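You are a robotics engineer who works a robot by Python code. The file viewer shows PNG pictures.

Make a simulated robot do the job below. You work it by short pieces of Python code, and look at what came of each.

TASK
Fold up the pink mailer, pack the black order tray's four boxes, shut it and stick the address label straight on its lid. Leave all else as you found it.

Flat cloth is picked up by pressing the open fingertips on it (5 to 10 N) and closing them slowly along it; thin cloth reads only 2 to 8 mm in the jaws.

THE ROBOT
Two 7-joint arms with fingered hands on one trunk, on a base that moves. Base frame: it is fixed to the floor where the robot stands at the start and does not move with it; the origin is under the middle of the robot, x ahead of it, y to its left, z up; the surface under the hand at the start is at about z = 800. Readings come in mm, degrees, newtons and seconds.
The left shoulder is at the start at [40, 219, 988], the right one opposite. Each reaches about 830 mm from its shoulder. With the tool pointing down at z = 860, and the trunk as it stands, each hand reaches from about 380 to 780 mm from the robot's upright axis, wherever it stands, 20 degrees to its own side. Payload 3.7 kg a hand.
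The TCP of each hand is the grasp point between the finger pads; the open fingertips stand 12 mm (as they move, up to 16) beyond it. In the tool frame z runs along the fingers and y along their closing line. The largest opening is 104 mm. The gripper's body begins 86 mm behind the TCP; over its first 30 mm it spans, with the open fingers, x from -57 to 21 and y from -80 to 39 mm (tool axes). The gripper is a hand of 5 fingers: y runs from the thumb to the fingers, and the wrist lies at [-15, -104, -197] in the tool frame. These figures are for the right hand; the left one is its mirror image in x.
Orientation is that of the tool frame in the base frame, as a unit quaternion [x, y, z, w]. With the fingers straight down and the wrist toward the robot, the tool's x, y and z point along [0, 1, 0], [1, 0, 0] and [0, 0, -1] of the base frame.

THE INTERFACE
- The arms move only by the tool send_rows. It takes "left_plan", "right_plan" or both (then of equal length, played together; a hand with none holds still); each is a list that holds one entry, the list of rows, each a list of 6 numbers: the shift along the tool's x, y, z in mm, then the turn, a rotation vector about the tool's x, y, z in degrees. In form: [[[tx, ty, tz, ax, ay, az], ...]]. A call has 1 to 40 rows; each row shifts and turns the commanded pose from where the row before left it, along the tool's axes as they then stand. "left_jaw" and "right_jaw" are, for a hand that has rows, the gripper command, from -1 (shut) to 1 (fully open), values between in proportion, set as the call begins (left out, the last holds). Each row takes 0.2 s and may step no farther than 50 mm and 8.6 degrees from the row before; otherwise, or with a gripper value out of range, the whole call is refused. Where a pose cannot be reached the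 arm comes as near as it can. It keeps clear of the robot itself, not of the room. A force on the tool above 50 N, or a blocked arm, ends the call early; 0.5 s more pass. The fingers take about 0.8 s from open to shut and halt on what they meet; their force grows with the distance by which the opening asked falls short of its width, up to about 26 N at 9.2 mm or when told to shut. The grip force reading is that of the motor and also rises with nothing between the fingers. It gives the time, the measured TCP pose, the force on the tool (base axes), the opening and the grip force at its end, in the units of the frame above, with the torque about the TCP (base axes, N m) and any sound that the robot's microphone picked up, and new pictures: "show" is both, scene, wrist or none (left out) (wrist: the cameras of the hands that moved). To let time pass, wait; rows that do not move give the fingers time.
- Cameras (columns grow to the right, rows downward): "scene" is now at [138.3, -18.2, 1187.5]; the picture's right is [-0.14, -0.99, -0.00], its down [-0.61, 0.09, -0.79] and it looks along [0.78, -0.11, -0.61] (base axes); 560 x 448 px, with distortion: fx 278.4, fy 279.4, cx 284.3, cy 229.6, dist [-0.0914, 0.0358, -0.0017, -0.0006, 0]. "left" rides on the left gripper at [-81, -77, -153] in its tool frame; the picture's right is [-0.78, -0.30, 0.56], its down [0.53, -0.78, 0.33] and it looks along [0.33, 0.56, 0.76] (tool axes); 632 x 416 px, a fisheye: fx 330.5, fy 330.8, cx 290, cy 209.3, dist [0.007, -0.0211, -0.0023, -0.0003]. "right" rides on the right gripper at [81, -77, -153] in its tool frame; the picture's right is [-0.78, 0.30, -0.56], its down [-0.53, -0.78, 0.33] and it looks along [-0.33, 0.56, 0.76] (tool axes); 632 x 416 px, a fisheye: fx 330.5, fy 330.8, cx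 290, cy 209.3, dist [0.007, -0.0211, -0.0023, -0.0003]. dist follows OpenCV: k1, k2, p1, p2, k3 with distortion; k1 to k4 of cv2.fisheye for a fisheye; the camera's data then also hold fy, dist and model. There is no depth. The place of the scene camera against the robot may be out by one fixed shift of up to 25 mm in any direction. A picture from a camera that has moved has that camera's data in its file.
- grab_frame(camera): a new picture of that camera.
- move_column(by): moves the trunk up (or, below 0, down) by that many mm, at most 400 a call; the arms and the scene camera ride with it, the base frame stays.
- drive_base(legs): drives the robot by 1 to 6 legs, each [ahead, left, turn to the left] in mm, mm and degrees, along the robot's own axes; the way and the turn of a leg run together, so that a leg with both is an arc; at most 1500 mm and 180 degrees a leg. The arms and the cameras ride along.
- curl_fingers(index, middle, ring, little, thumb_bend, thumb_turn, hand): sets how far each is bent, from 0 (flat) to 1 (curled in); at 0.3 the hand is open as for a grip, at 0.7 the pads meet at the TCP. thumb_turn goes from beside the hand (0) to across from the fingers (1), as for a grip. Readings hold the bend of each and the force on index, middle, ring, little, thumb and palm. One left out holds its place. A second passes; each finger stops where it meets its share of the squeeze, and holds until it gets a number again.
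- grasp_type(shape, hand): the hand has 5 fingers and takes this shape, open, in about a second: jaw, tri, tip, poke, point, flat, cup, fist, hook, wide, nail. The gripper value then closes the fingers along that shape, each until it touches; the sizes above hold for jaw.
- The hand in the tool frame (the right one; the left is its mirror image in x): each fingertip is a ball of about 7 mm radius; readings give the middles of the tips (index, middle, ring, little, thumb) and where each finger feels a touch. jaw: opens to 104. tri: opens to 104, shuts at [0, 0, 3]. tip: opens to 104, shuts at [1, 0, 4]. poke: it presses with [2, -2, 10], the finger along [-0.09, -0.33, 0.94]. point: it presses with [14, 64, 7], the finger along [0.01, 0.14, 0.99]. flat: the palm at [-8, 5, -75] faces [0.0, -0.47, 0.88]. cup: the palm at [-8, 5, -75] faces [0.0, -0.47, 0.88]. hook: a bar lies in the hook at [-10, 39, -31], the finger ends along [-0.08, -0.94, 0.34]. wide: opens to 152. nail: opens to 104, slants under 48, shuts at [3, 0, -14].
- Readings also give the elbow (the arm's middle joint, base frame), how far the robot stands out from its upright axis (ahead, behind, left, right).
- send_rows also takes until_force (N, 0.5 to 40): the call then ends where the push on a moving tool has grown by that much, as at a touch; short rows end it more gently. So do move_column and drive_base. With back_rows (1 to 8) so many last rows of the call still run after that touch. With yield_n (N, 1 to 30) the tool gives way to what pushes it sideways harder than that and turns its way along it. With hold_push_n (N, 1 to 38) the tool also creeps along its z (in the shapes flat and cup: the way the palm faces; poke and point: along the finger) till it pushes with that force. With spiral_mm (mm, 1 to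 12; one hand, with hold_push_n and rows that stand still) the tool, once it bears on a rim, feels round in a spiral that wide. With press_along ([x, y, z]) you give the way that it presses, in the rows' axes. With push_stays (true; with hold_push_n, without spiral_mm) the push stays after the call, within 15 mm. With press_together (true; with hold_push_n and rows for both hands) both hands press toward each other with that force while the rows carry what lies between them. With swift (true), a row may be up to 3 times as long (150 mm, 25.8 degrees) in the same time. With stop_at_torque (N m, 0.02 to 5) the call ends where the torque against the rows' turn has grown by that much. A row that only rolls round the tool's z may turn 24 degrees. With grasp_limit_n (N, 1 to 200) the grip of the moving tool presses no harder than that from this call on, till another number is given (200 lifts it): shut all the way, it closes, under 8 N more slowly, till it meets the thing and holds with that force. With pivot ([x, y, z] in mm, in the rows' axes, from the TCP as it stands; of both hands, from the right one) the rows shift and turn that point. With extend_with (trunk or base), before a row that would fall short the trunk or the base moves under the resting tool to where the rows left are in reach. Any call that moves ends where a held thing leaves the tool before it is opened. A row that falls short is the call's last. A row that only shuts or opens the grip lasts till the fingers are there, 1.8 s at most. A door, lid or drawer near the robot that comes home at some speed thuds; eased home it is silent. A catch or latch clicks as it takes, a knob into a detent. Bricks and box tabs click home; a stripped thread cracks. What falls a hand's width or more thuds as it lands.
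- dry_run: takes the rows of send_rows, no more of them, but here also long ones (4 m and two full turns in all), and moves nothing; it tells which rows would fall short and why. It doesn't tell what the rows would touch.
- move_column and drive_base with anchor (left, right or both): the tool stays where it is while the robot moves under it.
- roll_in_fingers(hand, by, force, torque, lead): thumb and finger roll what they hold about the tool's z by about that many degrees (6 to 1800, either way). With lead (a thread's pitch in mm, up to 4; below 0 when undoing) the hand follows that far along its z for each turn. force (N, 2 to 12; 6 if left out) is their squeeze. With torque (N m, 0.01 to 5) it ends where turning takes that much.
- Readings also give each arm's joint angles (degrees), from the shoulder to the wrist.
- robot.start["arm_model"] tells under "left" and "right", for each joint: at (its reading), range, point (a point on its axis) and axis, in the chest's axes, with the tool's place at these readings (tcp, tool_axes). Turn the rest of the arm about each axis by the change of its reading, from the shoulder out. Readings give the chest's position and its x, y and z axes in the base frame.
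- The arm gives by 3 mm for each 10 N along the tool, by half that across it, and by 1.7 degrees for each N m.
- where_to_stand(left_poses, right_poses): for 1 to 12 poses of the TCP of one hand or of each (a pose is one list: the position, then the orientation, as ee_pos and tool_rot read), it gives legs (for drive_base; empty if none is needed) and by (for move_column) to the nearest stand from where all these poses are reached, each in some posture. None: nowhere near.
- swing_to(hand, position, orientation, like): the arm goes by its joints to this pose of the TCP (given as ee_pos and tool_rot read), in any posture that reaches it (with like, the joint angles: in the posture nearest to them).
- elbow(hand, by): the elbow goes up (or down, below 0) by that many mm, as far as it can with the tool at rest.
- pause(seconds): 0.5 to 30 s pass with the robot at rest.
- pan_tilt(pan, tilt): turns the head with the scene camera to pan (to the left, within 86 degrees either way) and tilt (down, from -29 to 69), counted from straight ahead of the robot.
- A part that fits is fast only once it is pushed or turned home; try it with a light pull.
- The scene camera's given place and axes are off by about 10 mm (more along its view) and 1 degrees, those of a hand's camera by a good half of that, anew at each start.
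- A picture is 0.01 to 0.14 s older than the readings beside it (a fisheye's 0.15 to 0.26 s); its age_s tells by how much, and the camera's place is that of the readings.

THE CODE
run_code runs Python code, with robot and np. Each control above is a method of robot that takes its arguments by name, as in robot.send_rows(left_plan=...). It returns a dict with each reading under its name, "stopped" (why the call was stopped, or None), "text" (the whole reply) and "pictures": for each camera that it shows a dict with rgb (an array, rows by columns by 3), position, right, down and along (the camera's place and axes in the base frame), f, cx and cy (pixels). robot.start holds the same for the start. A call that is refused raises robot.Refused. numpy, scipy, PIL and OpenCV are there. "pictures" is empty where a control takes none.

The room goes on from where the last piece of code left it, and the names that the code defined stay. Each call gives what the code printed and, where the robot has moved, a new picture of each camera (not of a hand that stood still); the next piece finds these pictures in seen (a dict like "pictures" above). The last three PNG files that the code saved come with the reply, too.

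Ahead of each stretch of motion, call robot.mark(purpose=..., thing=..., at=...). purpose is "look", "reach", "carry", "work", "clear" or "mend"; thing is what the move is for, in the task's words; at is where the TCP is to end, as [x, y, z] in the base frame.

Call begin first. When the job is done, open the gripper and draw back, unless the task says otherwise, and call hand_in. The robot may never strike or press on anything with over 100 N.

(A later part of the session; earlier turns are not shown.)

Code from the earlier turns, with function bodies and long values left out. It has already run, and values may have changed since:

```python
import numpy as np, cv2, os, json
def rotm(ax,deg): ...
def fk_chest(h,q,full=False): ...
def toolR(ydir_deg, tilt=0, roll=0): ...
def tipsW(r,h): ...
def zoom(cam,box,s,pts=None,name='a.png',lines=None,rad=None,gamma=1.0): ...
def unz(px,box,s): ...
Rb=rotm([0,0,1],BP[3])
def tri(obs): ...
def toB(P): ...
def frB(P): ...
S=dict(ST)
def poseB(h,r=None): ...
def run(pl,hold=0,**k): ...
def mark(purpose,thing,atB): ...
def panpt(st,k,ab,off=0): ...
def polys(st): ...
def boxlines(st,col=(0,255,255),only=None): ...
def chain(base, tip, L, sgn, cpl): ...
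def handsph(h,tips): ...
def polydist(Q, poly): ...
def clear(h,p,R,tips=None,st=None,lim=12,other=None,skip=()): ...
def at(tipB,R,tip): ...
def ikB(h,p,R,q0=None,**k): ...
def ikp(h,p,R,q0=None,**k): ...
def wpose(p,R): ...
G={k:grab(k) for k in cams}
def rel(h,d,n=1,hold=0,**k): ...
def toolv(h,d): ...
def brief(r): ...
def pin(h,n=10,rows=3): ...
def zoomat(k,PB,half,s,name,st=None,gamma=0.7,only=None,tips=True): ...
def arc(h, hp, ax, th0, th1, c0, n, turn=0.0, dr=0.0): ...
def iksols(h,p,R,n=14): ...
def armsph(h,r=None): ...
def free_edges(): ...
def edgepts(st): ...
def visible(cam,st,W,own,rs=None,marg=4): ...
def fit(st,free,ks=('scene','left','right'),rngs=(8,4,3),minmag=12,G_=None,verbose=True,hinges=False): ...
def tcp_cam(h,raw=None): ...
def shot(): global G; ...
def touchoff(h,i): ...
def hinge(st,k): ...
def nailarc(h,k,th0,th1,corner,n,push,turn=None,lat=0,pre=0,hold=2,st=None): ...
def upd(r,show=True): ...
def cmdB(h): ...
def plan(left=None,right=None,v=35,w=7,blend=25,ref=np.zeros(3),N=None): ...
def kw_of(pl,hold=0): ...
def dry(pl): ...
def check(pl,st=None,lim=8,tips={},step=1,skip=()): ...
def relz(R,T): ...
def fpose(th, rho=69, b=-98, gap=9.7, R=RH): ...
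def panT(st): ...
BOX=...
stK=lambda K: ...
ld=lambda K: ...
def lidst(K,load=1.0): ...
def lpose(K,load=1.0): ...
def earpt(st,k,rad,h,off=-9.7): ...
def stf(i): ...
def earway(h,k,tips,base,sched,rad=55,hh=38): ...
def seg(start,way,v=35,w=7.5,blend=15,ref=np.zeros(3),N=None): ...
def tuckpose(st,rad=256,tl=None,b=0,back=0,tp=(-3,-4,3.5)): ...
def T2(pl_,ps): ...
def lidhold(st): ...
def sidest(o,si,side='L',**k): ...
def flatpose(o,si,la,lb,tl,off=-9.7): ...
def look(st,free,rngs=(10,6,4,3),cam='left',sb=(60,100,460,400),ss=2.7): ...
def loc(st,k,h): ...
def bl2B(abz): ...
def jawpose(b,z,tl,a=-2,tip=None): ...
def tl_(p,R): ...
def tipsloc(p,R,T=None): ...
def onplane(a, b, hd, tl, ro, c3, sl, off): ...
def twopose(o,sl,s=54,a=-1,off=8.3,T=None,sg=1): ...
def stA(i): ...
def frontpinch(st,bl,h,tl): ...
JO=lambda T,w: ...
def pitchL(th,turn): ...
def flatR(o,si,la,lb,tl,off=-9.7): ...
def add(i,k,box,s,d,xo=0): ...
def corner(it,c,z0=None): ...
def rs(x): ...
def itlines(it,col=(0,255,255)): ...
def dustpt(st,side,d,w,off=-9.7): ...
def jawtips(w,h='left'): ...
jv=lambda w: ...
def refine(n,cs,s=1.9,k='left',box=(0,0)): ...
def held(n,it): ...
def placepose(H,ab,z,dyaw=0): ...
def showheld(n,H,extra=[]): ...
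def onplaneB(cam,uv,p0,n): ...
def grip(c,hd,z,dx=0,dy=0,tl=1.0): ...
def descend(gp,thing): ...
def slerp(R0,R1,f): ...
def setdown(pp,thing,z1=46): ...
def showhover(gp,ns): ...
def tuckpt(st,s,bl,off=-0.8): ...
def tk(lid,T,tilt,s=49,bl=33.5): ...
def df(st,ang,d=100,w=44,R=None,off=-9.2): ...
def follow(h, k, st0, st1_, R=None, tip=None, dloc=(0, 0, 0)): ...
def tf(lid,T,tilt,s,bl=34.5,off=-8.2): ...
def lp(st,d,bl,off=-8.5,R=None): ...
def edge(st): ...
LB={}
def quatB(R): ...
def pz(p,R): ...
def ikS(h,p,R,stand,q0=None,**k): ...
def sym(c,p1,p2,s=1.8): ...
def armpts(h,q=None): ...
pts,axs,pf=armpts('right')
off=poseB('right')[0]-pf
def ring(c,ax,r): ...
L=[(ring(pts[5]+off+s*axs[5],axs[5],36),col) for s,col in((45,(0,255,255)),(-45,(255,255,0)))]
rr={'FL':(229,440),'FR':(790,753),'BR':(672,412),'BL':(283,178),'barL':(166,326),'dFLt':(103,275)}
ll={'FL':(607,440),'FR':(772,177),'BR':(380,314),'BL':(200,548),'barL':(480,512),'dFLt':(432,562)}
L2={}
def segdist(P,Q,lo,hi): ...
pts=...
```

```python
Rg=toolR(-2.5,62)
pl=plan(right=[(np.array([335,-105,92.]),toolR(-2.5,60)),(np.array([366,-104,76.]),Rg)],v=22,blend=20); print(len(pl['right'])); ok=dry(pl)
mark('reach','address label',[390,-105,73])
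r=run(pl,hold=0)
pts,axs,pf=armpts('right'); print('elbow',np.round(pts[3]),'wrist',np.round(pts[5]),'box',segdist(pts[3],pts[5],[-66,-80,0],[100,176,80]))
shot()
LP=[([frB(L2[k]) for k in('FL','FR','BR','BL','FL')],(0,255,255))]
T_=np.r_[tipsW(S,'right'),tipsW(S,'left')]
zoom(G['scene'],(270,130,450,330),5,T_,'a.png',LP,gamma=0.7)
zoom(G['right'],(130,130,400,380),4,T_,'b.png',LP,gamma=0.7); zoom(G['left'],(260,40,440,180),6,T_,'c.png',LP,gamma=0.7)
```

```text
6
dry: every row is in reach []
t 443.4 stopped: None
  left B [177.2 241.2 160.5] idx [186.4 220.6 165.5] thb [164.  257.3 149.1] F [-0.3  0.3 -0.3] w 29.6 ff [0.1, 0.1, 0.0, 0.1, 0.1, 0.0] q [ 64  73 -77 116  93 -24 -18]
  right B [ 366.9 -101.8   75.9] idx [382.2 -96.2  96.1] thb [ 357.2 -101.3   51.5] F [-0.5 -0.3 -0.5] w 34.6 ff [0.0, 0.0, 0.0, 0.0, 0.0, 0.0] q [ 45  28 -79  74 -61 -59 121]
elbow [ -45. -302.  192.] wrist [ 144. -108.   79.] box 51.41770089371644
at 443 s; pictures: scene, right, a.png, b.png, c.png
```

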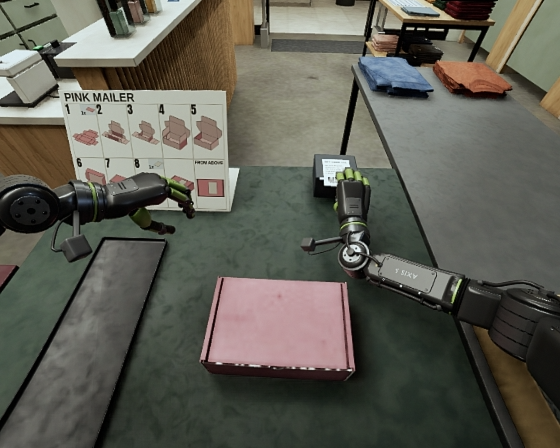

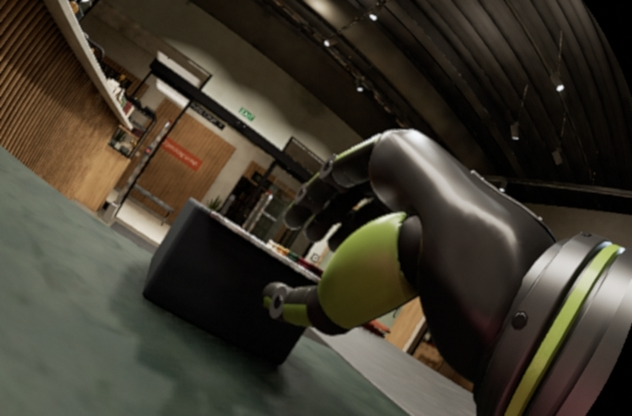

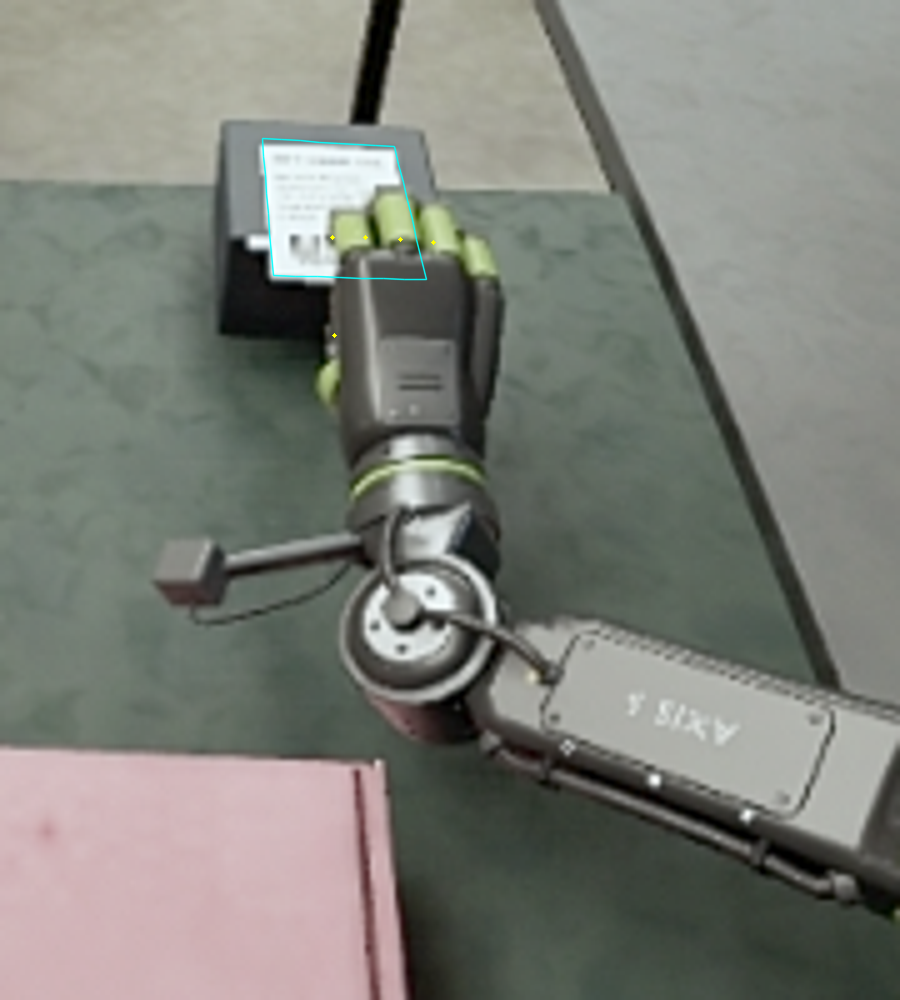

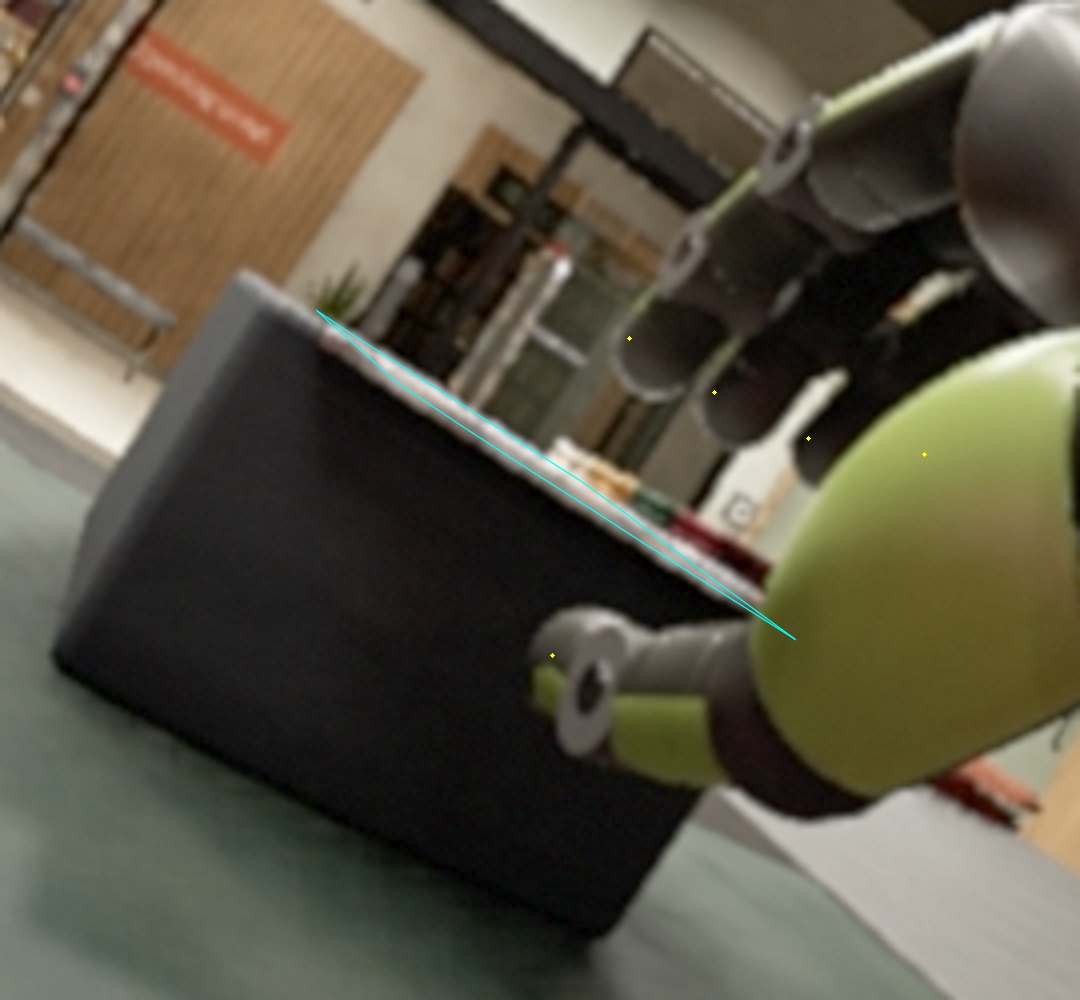

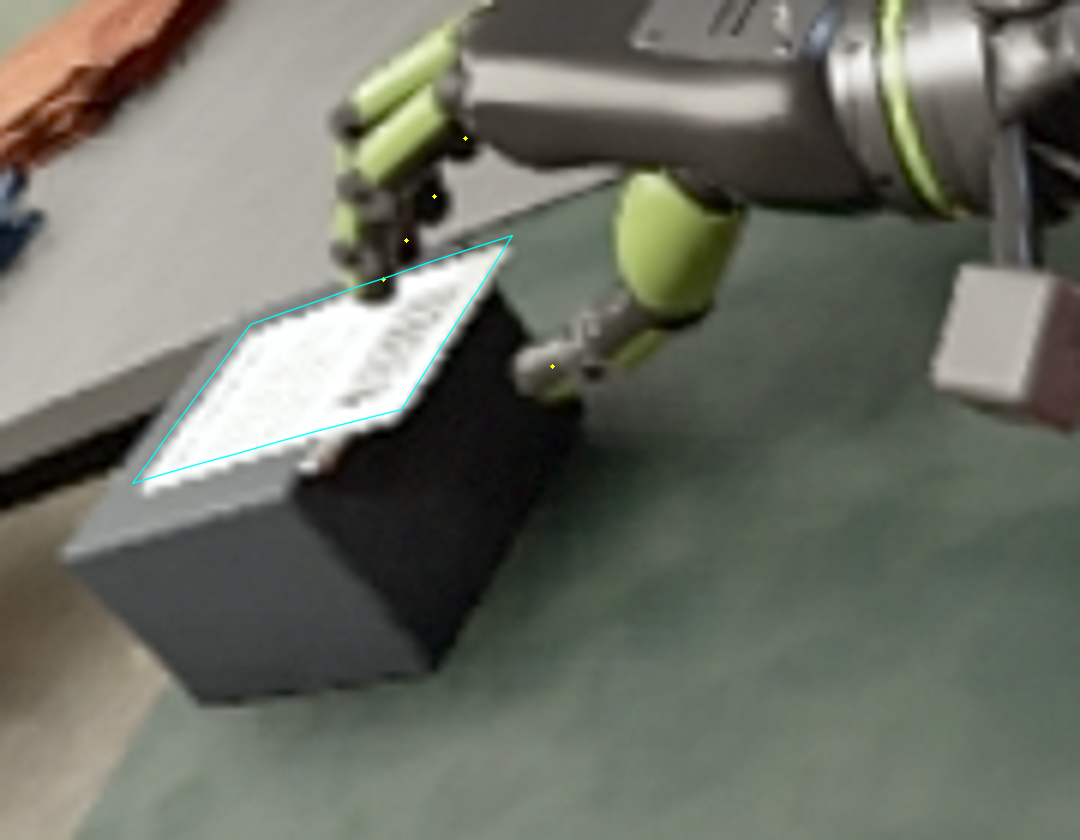

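```python
Rg=toolR(-2.5,65)
pl=plan(right=[(np.array([390,-105,72.5]),Rg)],N=3)
r=run(pl)
p,R=poseB('right'); e=np.array([390,-105,72.5])-p; print('err',e)
r=rel('right',e*0.8,n=1,hold=4,right_jaw=-1)
shot(); T_=np.r_[tipsW(S,'right'),tipsW(S,'left')]
zoom(G['scene'],(270,130,450,330),5,T_,'a.png',None,gamma=0.7)
zoom(G['right'],(130,130,400,380),4,T_,'b.png',None,gamma=0.7); zoom(G['left'],(260,40,440,180),6,T_,'c.png',LP,gamma=0.7)
print(S['right_fingertips'],S['right_wrist_torque'])
```

```text
t 444.5 stopped: None
  left B [177.4 241.3 160.3] idx [186.6 220.6 165.3] thb [164.2 257.4 148.9] F [-0.1 -0.4 -0.1] w 29.6 ff [0.1, 0.0, 0.1, 0.1, 0.0, 0.0] q [ 64  73 -77 116  93 -24 -18]
  right B [ 391.3 -106.2   72.6] idx [ 405.5 -100.5   93.6] thb [ 383.  -105.7   47.7] F [-0.5  0.3 -0.2] w 34.6 ff [0.0, 0.0, 0.0, 0.1, 0.0, 0.0] q [ 46  24 -79  64 -67 -58 128]
err [-1.32068581  1.2094231  -0.1303485 ]
t 445.9 stopped: None
  > left_mean force: [0.04, 0.02, 0.06]
  > right_mean force: [-0.01, -0.2, 1.11]
  > right_touch: [[6.1, 2.0, 7.7], [-11.9, 2.9, 6.5], [-28.3, 0.7, 2.9], -, [1.1, -6.1, -12.0]]
  left B [177.  241.4 160.6] idx [186.1 220.7 165.7] thb [163.8 257.5 149.2] F [0.7 0.5 0.2] w 29.6 ff [0.1, 0.0, 0.1, 0.1, 0.0, 0.0] q [ 64  73 -77 116  93 -24 -18]
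  right B [ 389.2 -104.8   75. ] idx [398.6 -98.9  80.3] thb [ 389.9 -105.2   66.6] F [-0.7 -0.4  4. ] w 0.1 ff [4.2, 0.4, 1.5, 0.0, 2.7, 0.1] q [ 46  24 -79  65 -67 -58 128]
[[6.3, 8.6, 6.1], [-10.3, 8.7, 3.8], [-27.9, 6.6, 1.1], [-42.8, 10.4, -12.1], [-0.3, -7.4, 4.2]] [-0.05, -0.08, 0.01]
at 446 s; pictures: scene, right, a.png, b.png, c.png
```

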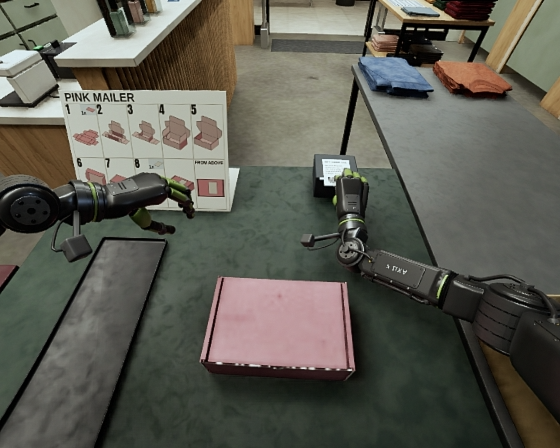

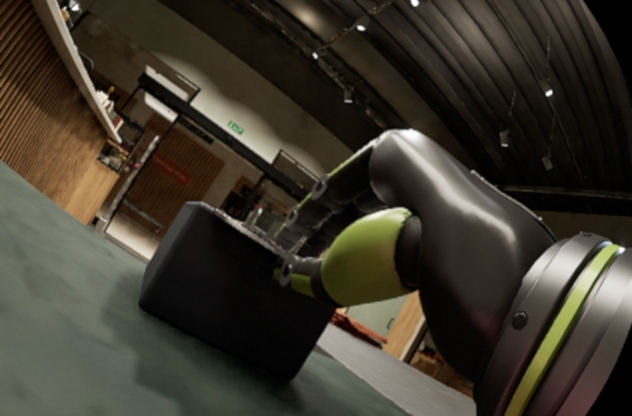

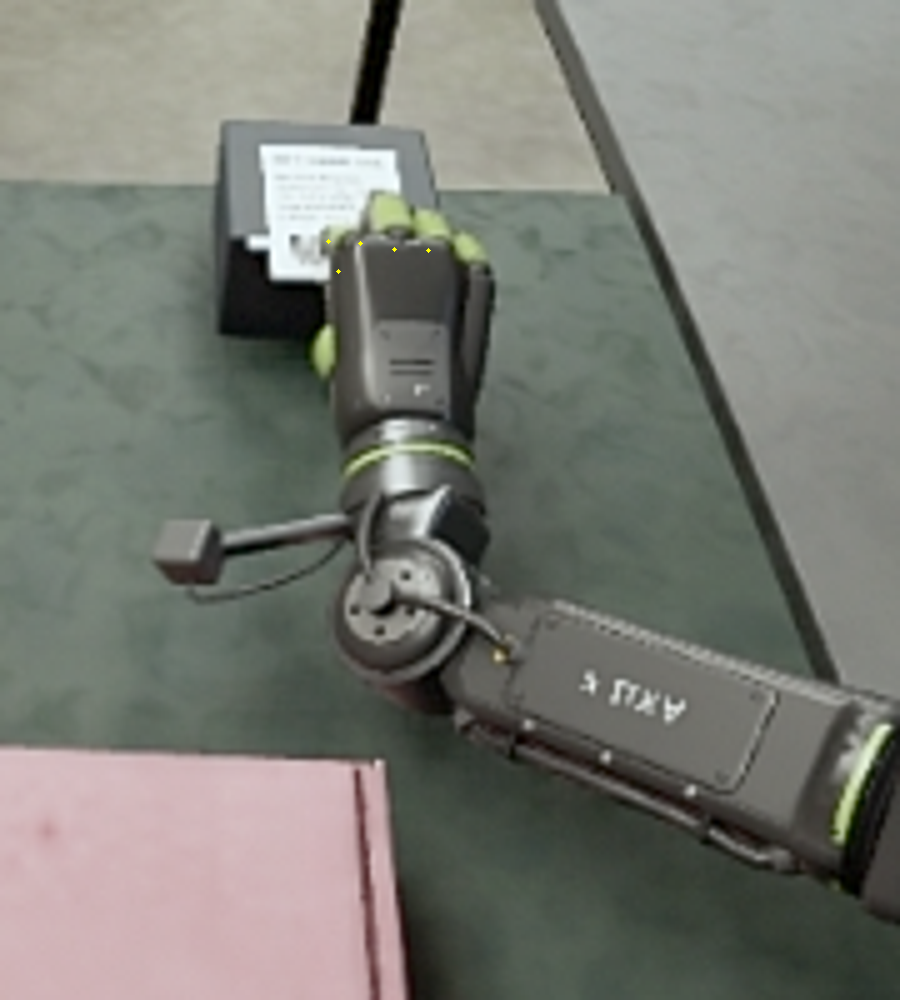

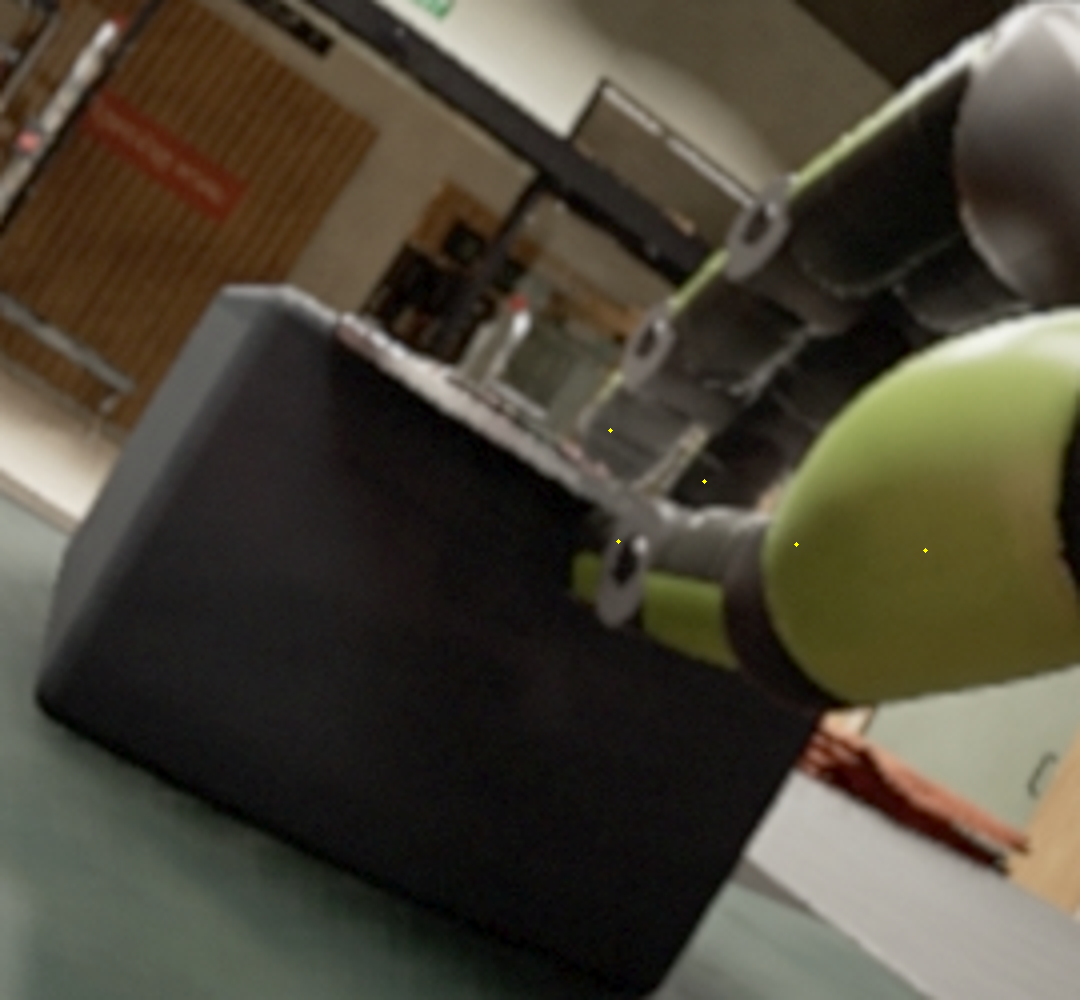

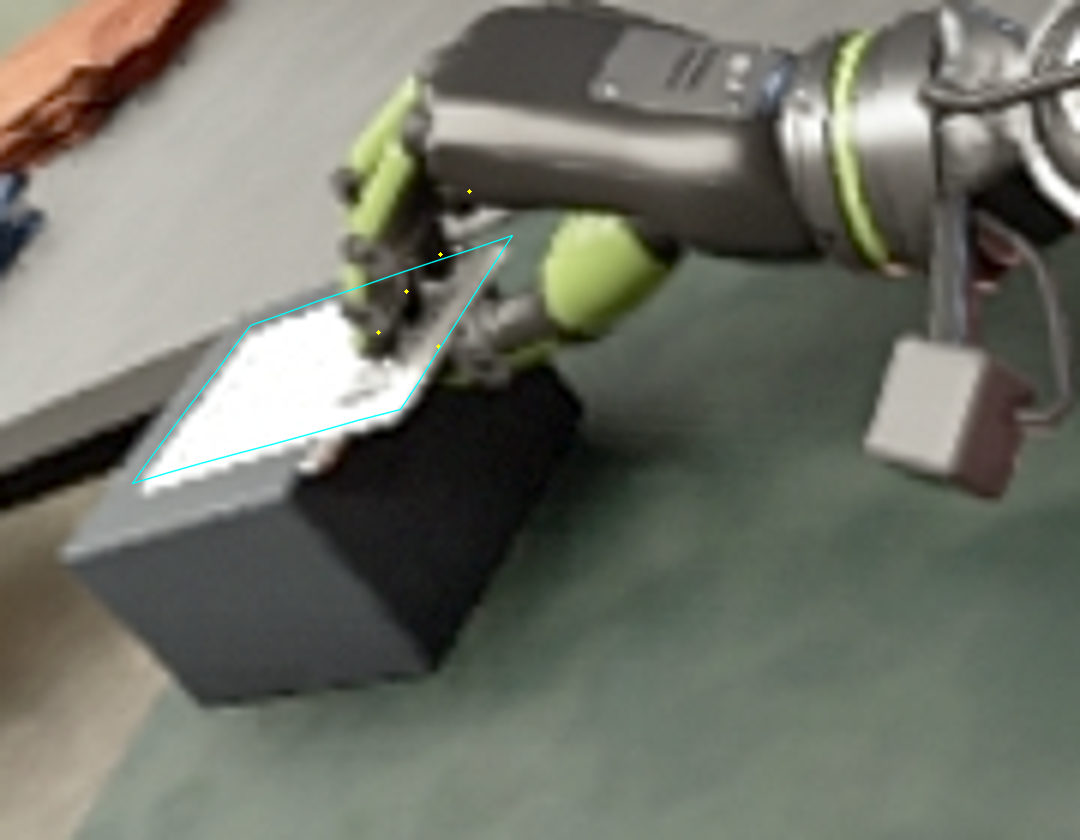

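```python
p,R=cmdB('right')
mark('carry','address label',[-22,30,100])
pl={'right':[(p+d,R) for d in np.array([[0,0,.5],[0,0,1.5],[0,0,3],[-.5,0,6],[-1.5,0,10],[-3,0,16],[-5,0,23],[-8,0,31]])],'cmd':True}
r=run(pl,hold=2)
shot(); T_=np.r_[tipsW(S,'right'),tipsW(S,'left')]
zoom(G['scene'],(270,130,450,330),5,T_,'a.png',None,gamma=0.7)
zoom(G['right'],(130,130,400,380),4,T_,'b.png',None,gamma=0.7); zoom(G['left'],(260,20,440,160),6,T_,'c.png',LP,gamma=0.7)
print(S['right_fingertips'],S['right_wrist_torque'])
```

```text
t 448.4 stopped: None
  > left_mean force: [0.2, 0.05, 0.2]
  > right_mean force: [-0.11, 0.22, 0.17]
  > right_touch: [[6.0, 3.0, 3.4], [-11.0, 1.3, 3.4], -, -, [-0.2, 2.1, 2.8]]
  left B [177.3 241.2 160.4] idx [186.5 220.6 165.4] thb [164.1 257.4 149. ] F [-0.6 -0.4  0.3] w 29.6 ff [0.0, 0.0, 0.0, 0.0, 0.0, 0.0] q [ 64  73 -77 116  93 -24 -18]
  right B [ 381.4 -105.4  103.8] idx [388.2 -99.6 108.4] thb [ 382.3 -105.3  100.6] F [ 0.6 -0.8 -0.1] w 0.1 ff [13.7, 7.7, 0.0, 0.0, 21.1, 0.0] q [ 46  28 -77  74 -63 -58 121]
[[6.1, 6.9, 4.0], [-10.6, 5.6, 4.6], [-26.0, -0.6, -2.2], [-41.7, 3.1, -11.6], [0.2, -2.6, 2.1]] [0.01, -0.03, 0.0]
at 448 s; pictures: scene, right, a.png, b.png, c.png
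```

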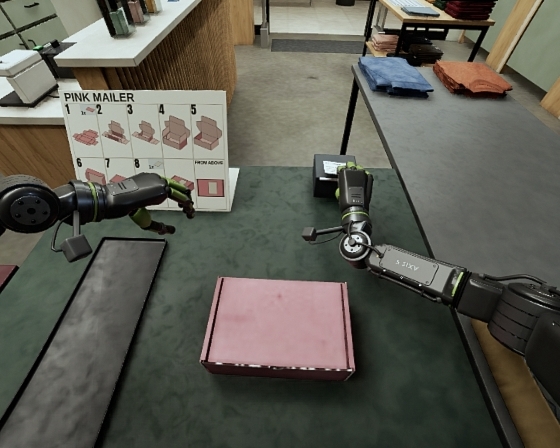

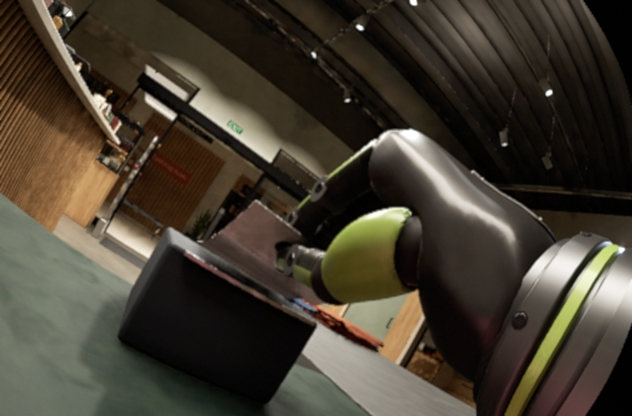

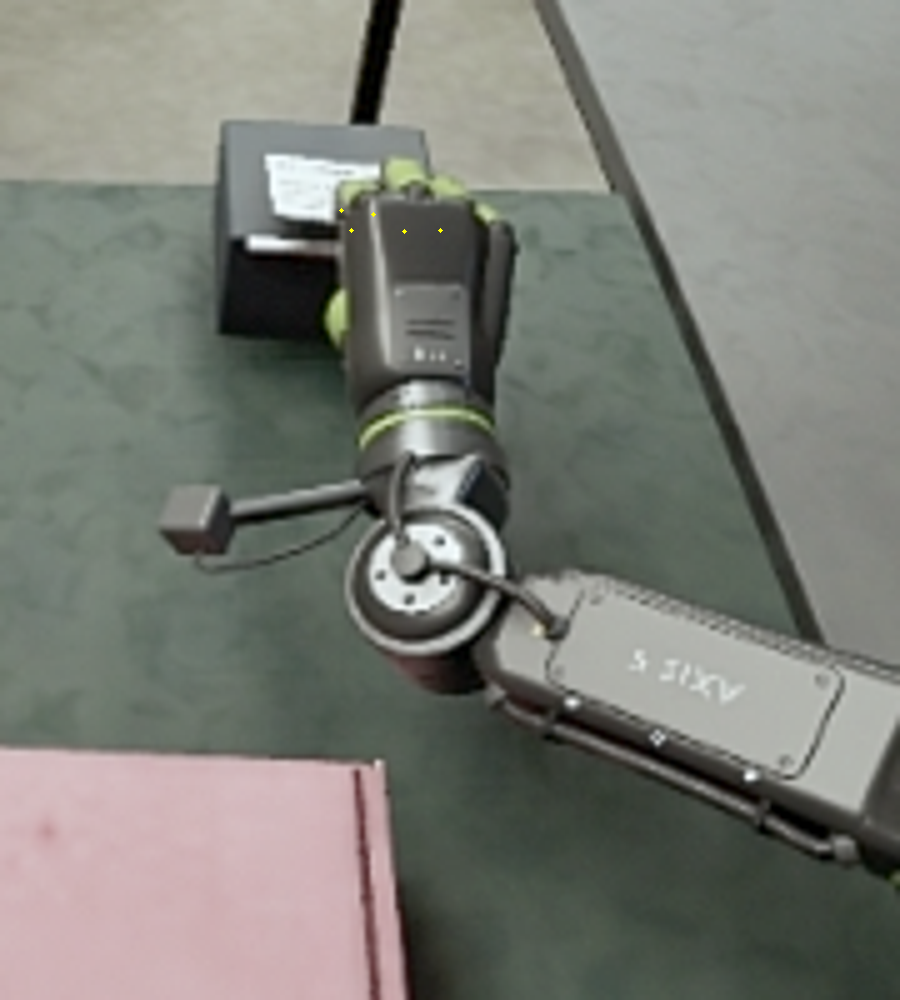

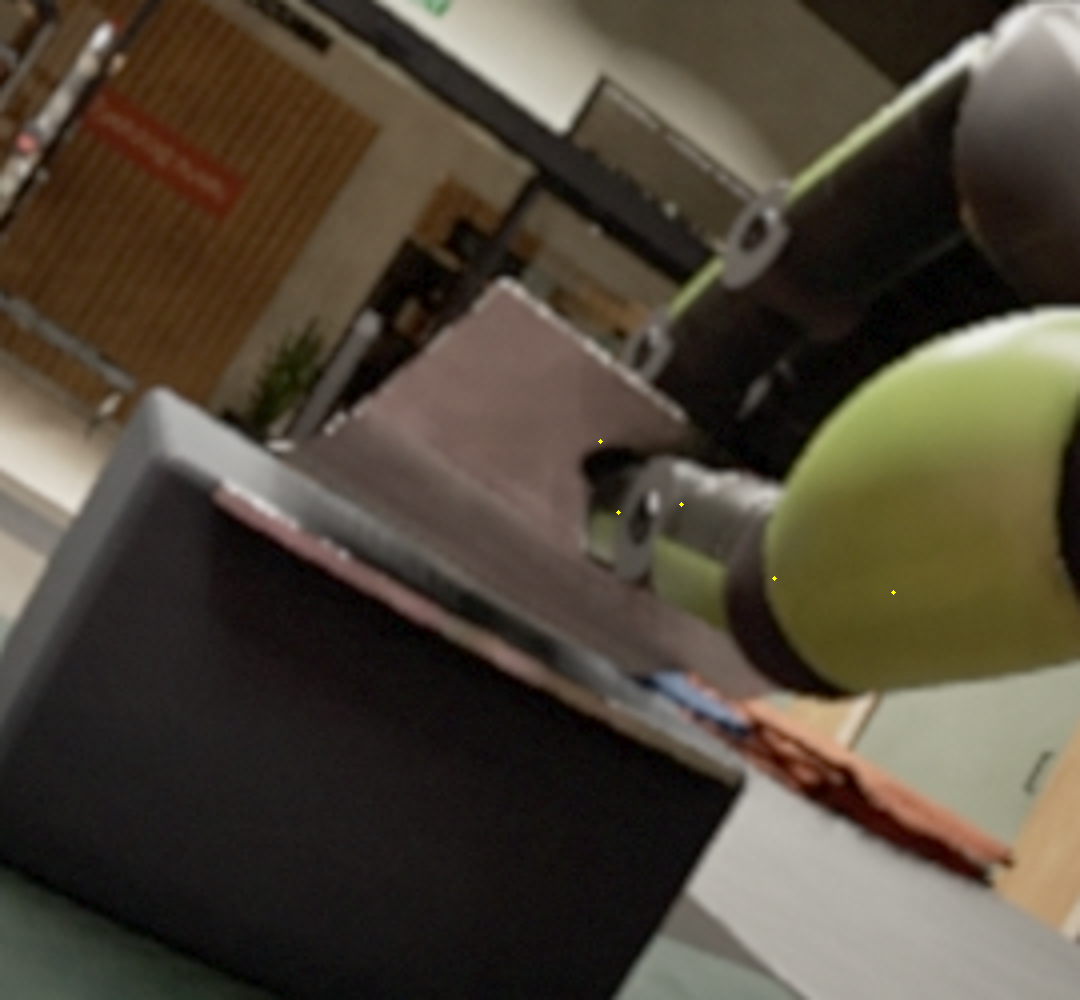

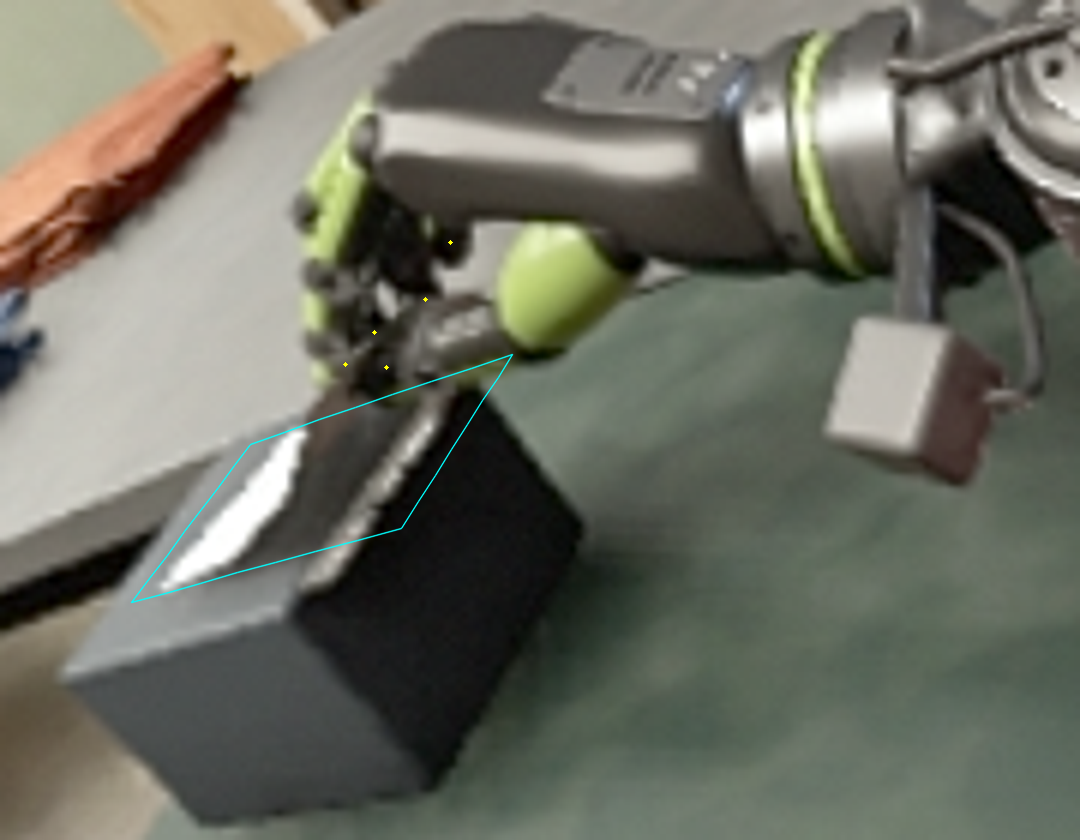

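```python
p,R=cmdB('right')
pl=plan(right=[(p+[-18,0,42],R),(np.array([325,-85,178.]),R)],v=24,blend=20); dry(pl)
r=run(pl)
shot(); T_=np.r_[tipsW(S,'right'),tipsW(S,'left')]
print(toB(np.array(S['right_elbow'])))
zoom(G['scene'],(270,100,450,300),5,T_,'a.png',None,gamma=0.7)
zoom(G['right'],(130,130,400,380),4,T_,'b.png',None,gamma=0.7); zoom(G['left'],(240,0,420,140),6,T_,'c.png',None,gamma=0.7)
print(S['right_fingertips'],S['right_wrist_torque'])
```

```text
dry: every row is in reach []
t 450.0 stopped: None
  > right_touch: [[8.3, 3.3, 3.4], [-10.7, 1.1, 4.3], -, -, [1.1, 1.7, 3.2]]
  left B [177.3 241.2 160.4] idx [186.5 220.6 165.4] thb [164.1 257.4 149. ] F [0.5 0.6 0.1] w 29.6 ff [0.0, 0.1, 0.0, 0.0, 0.0, 0.0] q [ 64  73 -77 116  93 -24 -18]
  right B [324.4 -84.3 176.9] idx [330.3 -77.6 180.1] thb [324.8 -82.9 173. ] F [-0.2 -1.2 -0.3] w 0.1 ff [14.3, 7.8, 0.0, 0.1, 22.1, 0.1] q [ 46  35 -75  99 -53 -66 102]
[ -53.43788805 -335.73776772  210.3303485 ]
[[6.9, 5.2, 3.8], [-10.3, 6.1, 5.7], [-26.0, -0.6, -2.2], [-41.7, 3.1, -11.6], [1.4, -3.4, 2.0]] [0.02, 0.02, -0.02]
at 450 s; pictures: scene, right, a.png, b.png, c.png
```

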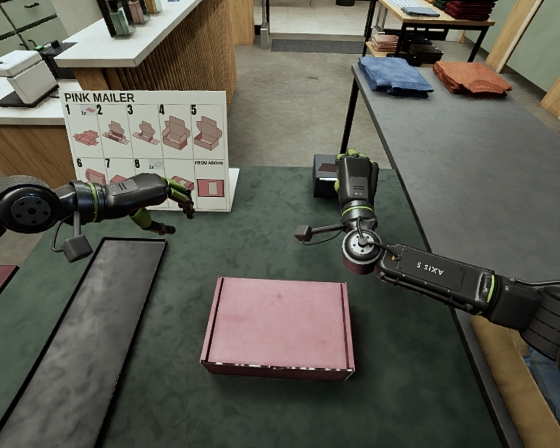

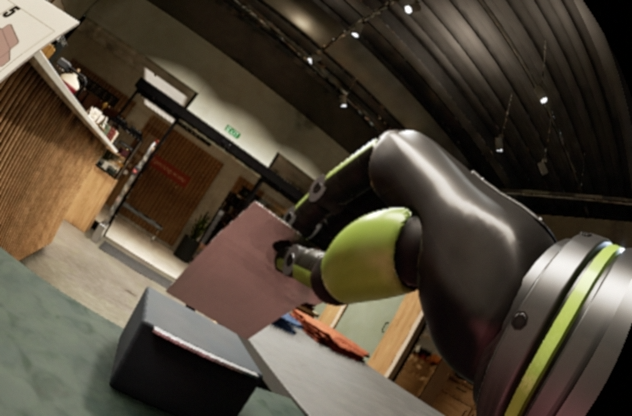

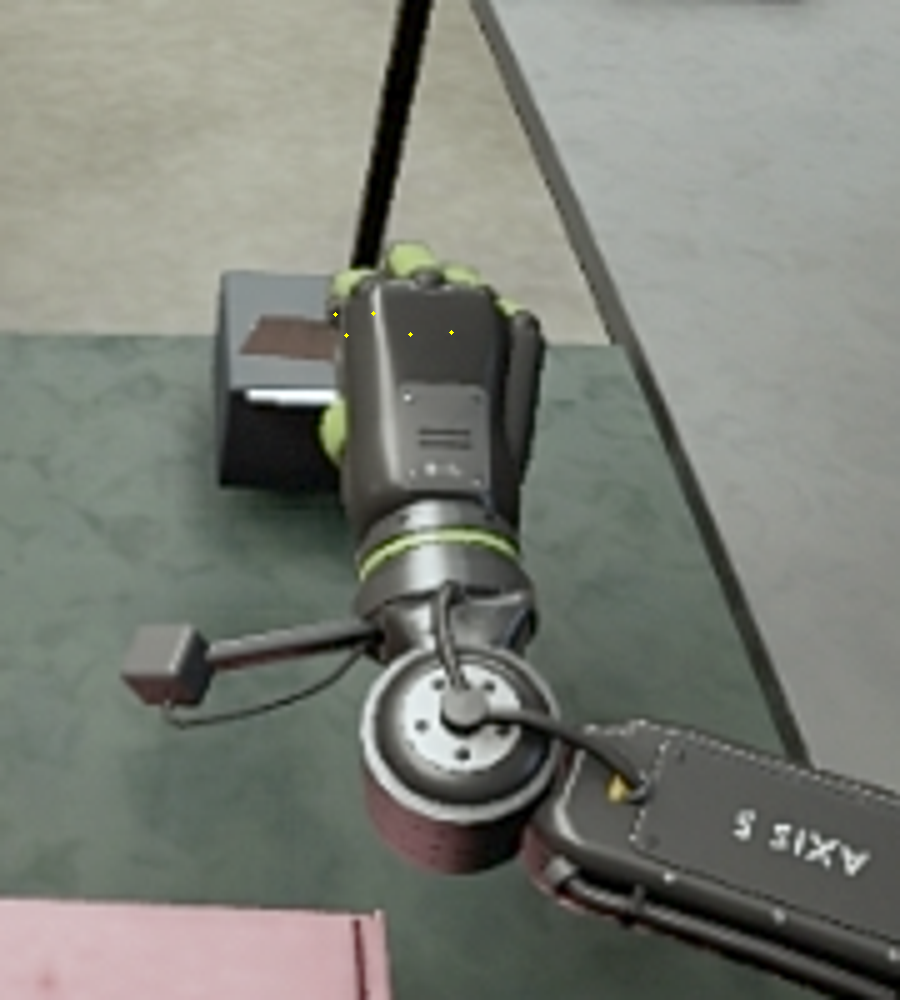

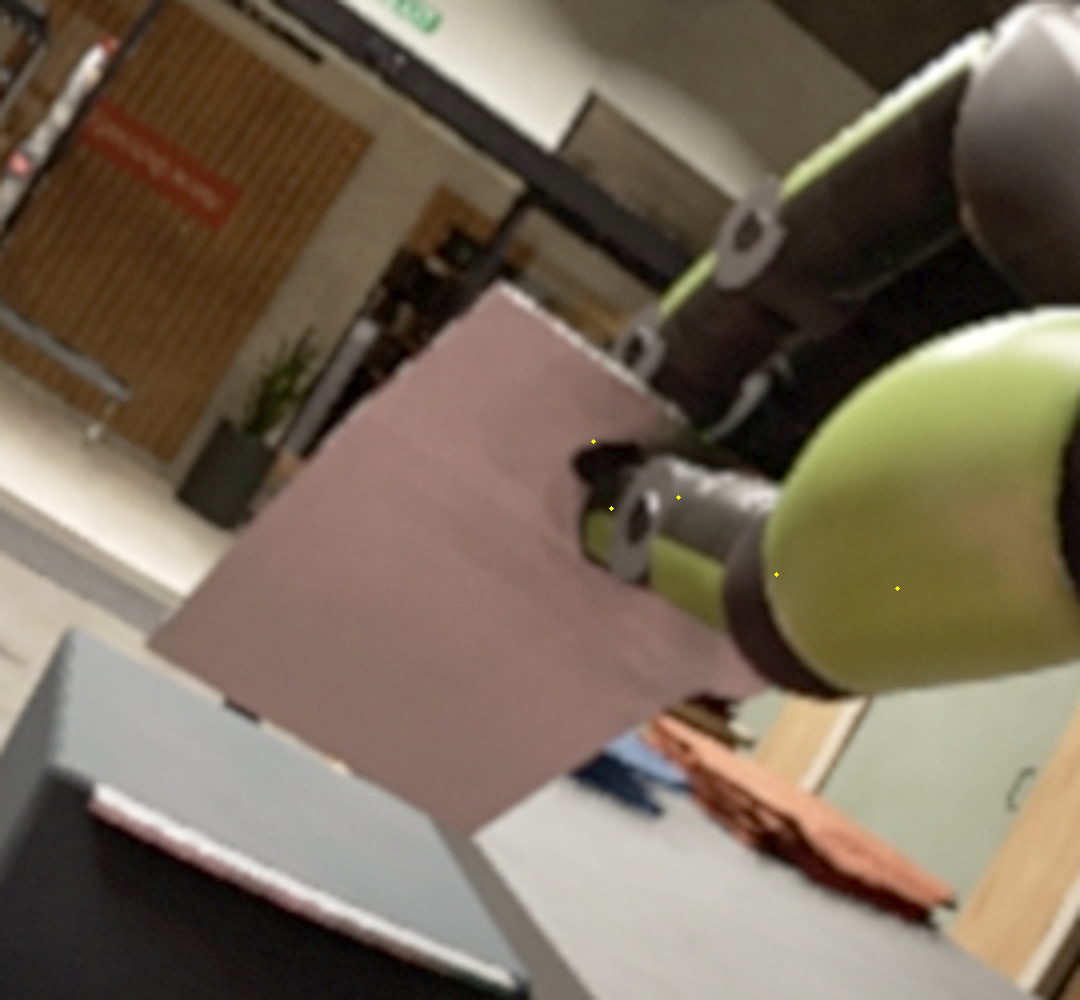

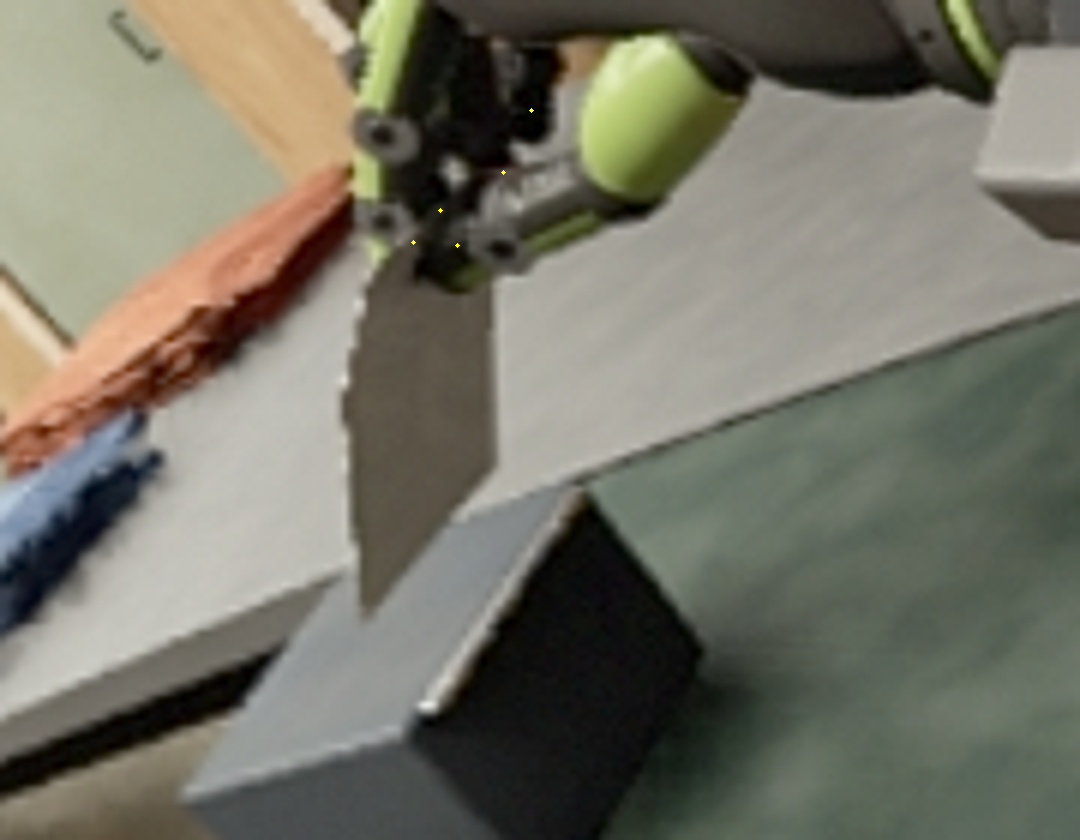

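```python
R_=lambda p:(G['right'],unz(p,(130,130),4)); L_=lambda p:(G['left'],unz(p,(240,0),6)); C_=lambda p:(G['scene'],unz(p,(270,100),5))
obs={'farL':[R_((148,643)),L_((367,618)),C_((240,352))],'farR':[R_((474,836)),L_((497,463))],'nearL':[R_((502,281)),C_((263,317))]}
p,R=poseB('right')
for k,o in obs.items():
    P,e=tri(o); P=toB(P); print(k,np.round(P,1),e,'rel',np.round(P-p,1),'tool',np.round(R.T@(P-p),1))
print(np.round(R,3))
```

```text
farL [397.9 -49.6 106.5] [2.4, 0.8, 0.2] rel [ 73.6  34.6 -70.4] tool [ 37.5 -33.5  95.1]
farR [ 402.  -131.3   99.6] [2.3, 1.2] rel [ 77.6 -47.1 -77.3] tool [-43.9 -36.3 104.7]
nearL [313.7 -45.4 189.5] [5.5, 1.3] rel [-10.7  38.8  12.6] tool [ 38.4   6.1 -16.4]
[[ 0.042  0.422  0.906]
 [ 0.999 -0.02  -0.037]
 [ 0.003  0.906 -0.423]]
at 450 s; pictures: none, as the robot has not moved
```

```python
r=upd(robot.drive_base(legs=[[-195,0,0]])); print(S['robot x, y, heading'],toB(np.array(S['chest position'])),toB(np.array(S['right_elbow'])))
b=look(dict(BOX,lid=91),[],cam=('left','right'),sb=(160,100,440,330),ss=3.5)
```

```text
t 452.1 stopped: None
  > right_touch: [[6.8, 2.9, 3.3], [-10.9, 0.6, 4.7], -, -, [-0.5, 2.5, 2.1]]
  left B [-18.5 239.8 160.2] idx [ -9.3 219.2 165.2] thb [-31.7 256.  148.8] F [-0.3  1.  -0.1] w 29.6 ff [0.1, 0.1, 0.0, 0.0, 0.1, 0.0] q [ 64  73 -77 115  93 -24 -18]
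  right B [129.6 -86.3 177.5] idx [136.3 -80.6 183. ] thb [130.1 -86.1 173.9] F [-0.3 -0.4  0.1] w 0.1 ff [14.8, 7.4, 0.1, 0.1, 22.2, 0.1] q [ 46  35 -75  99 -53 -66 102]
[-13.0, 53.3, -12.0] [-487.18062166   47.24983135  391.7303485 ] [-249.73954156 -336.21821618  210.0303485 ]
at 452 s; pictures: scene, right, left, b.png, c.png, a.png
```

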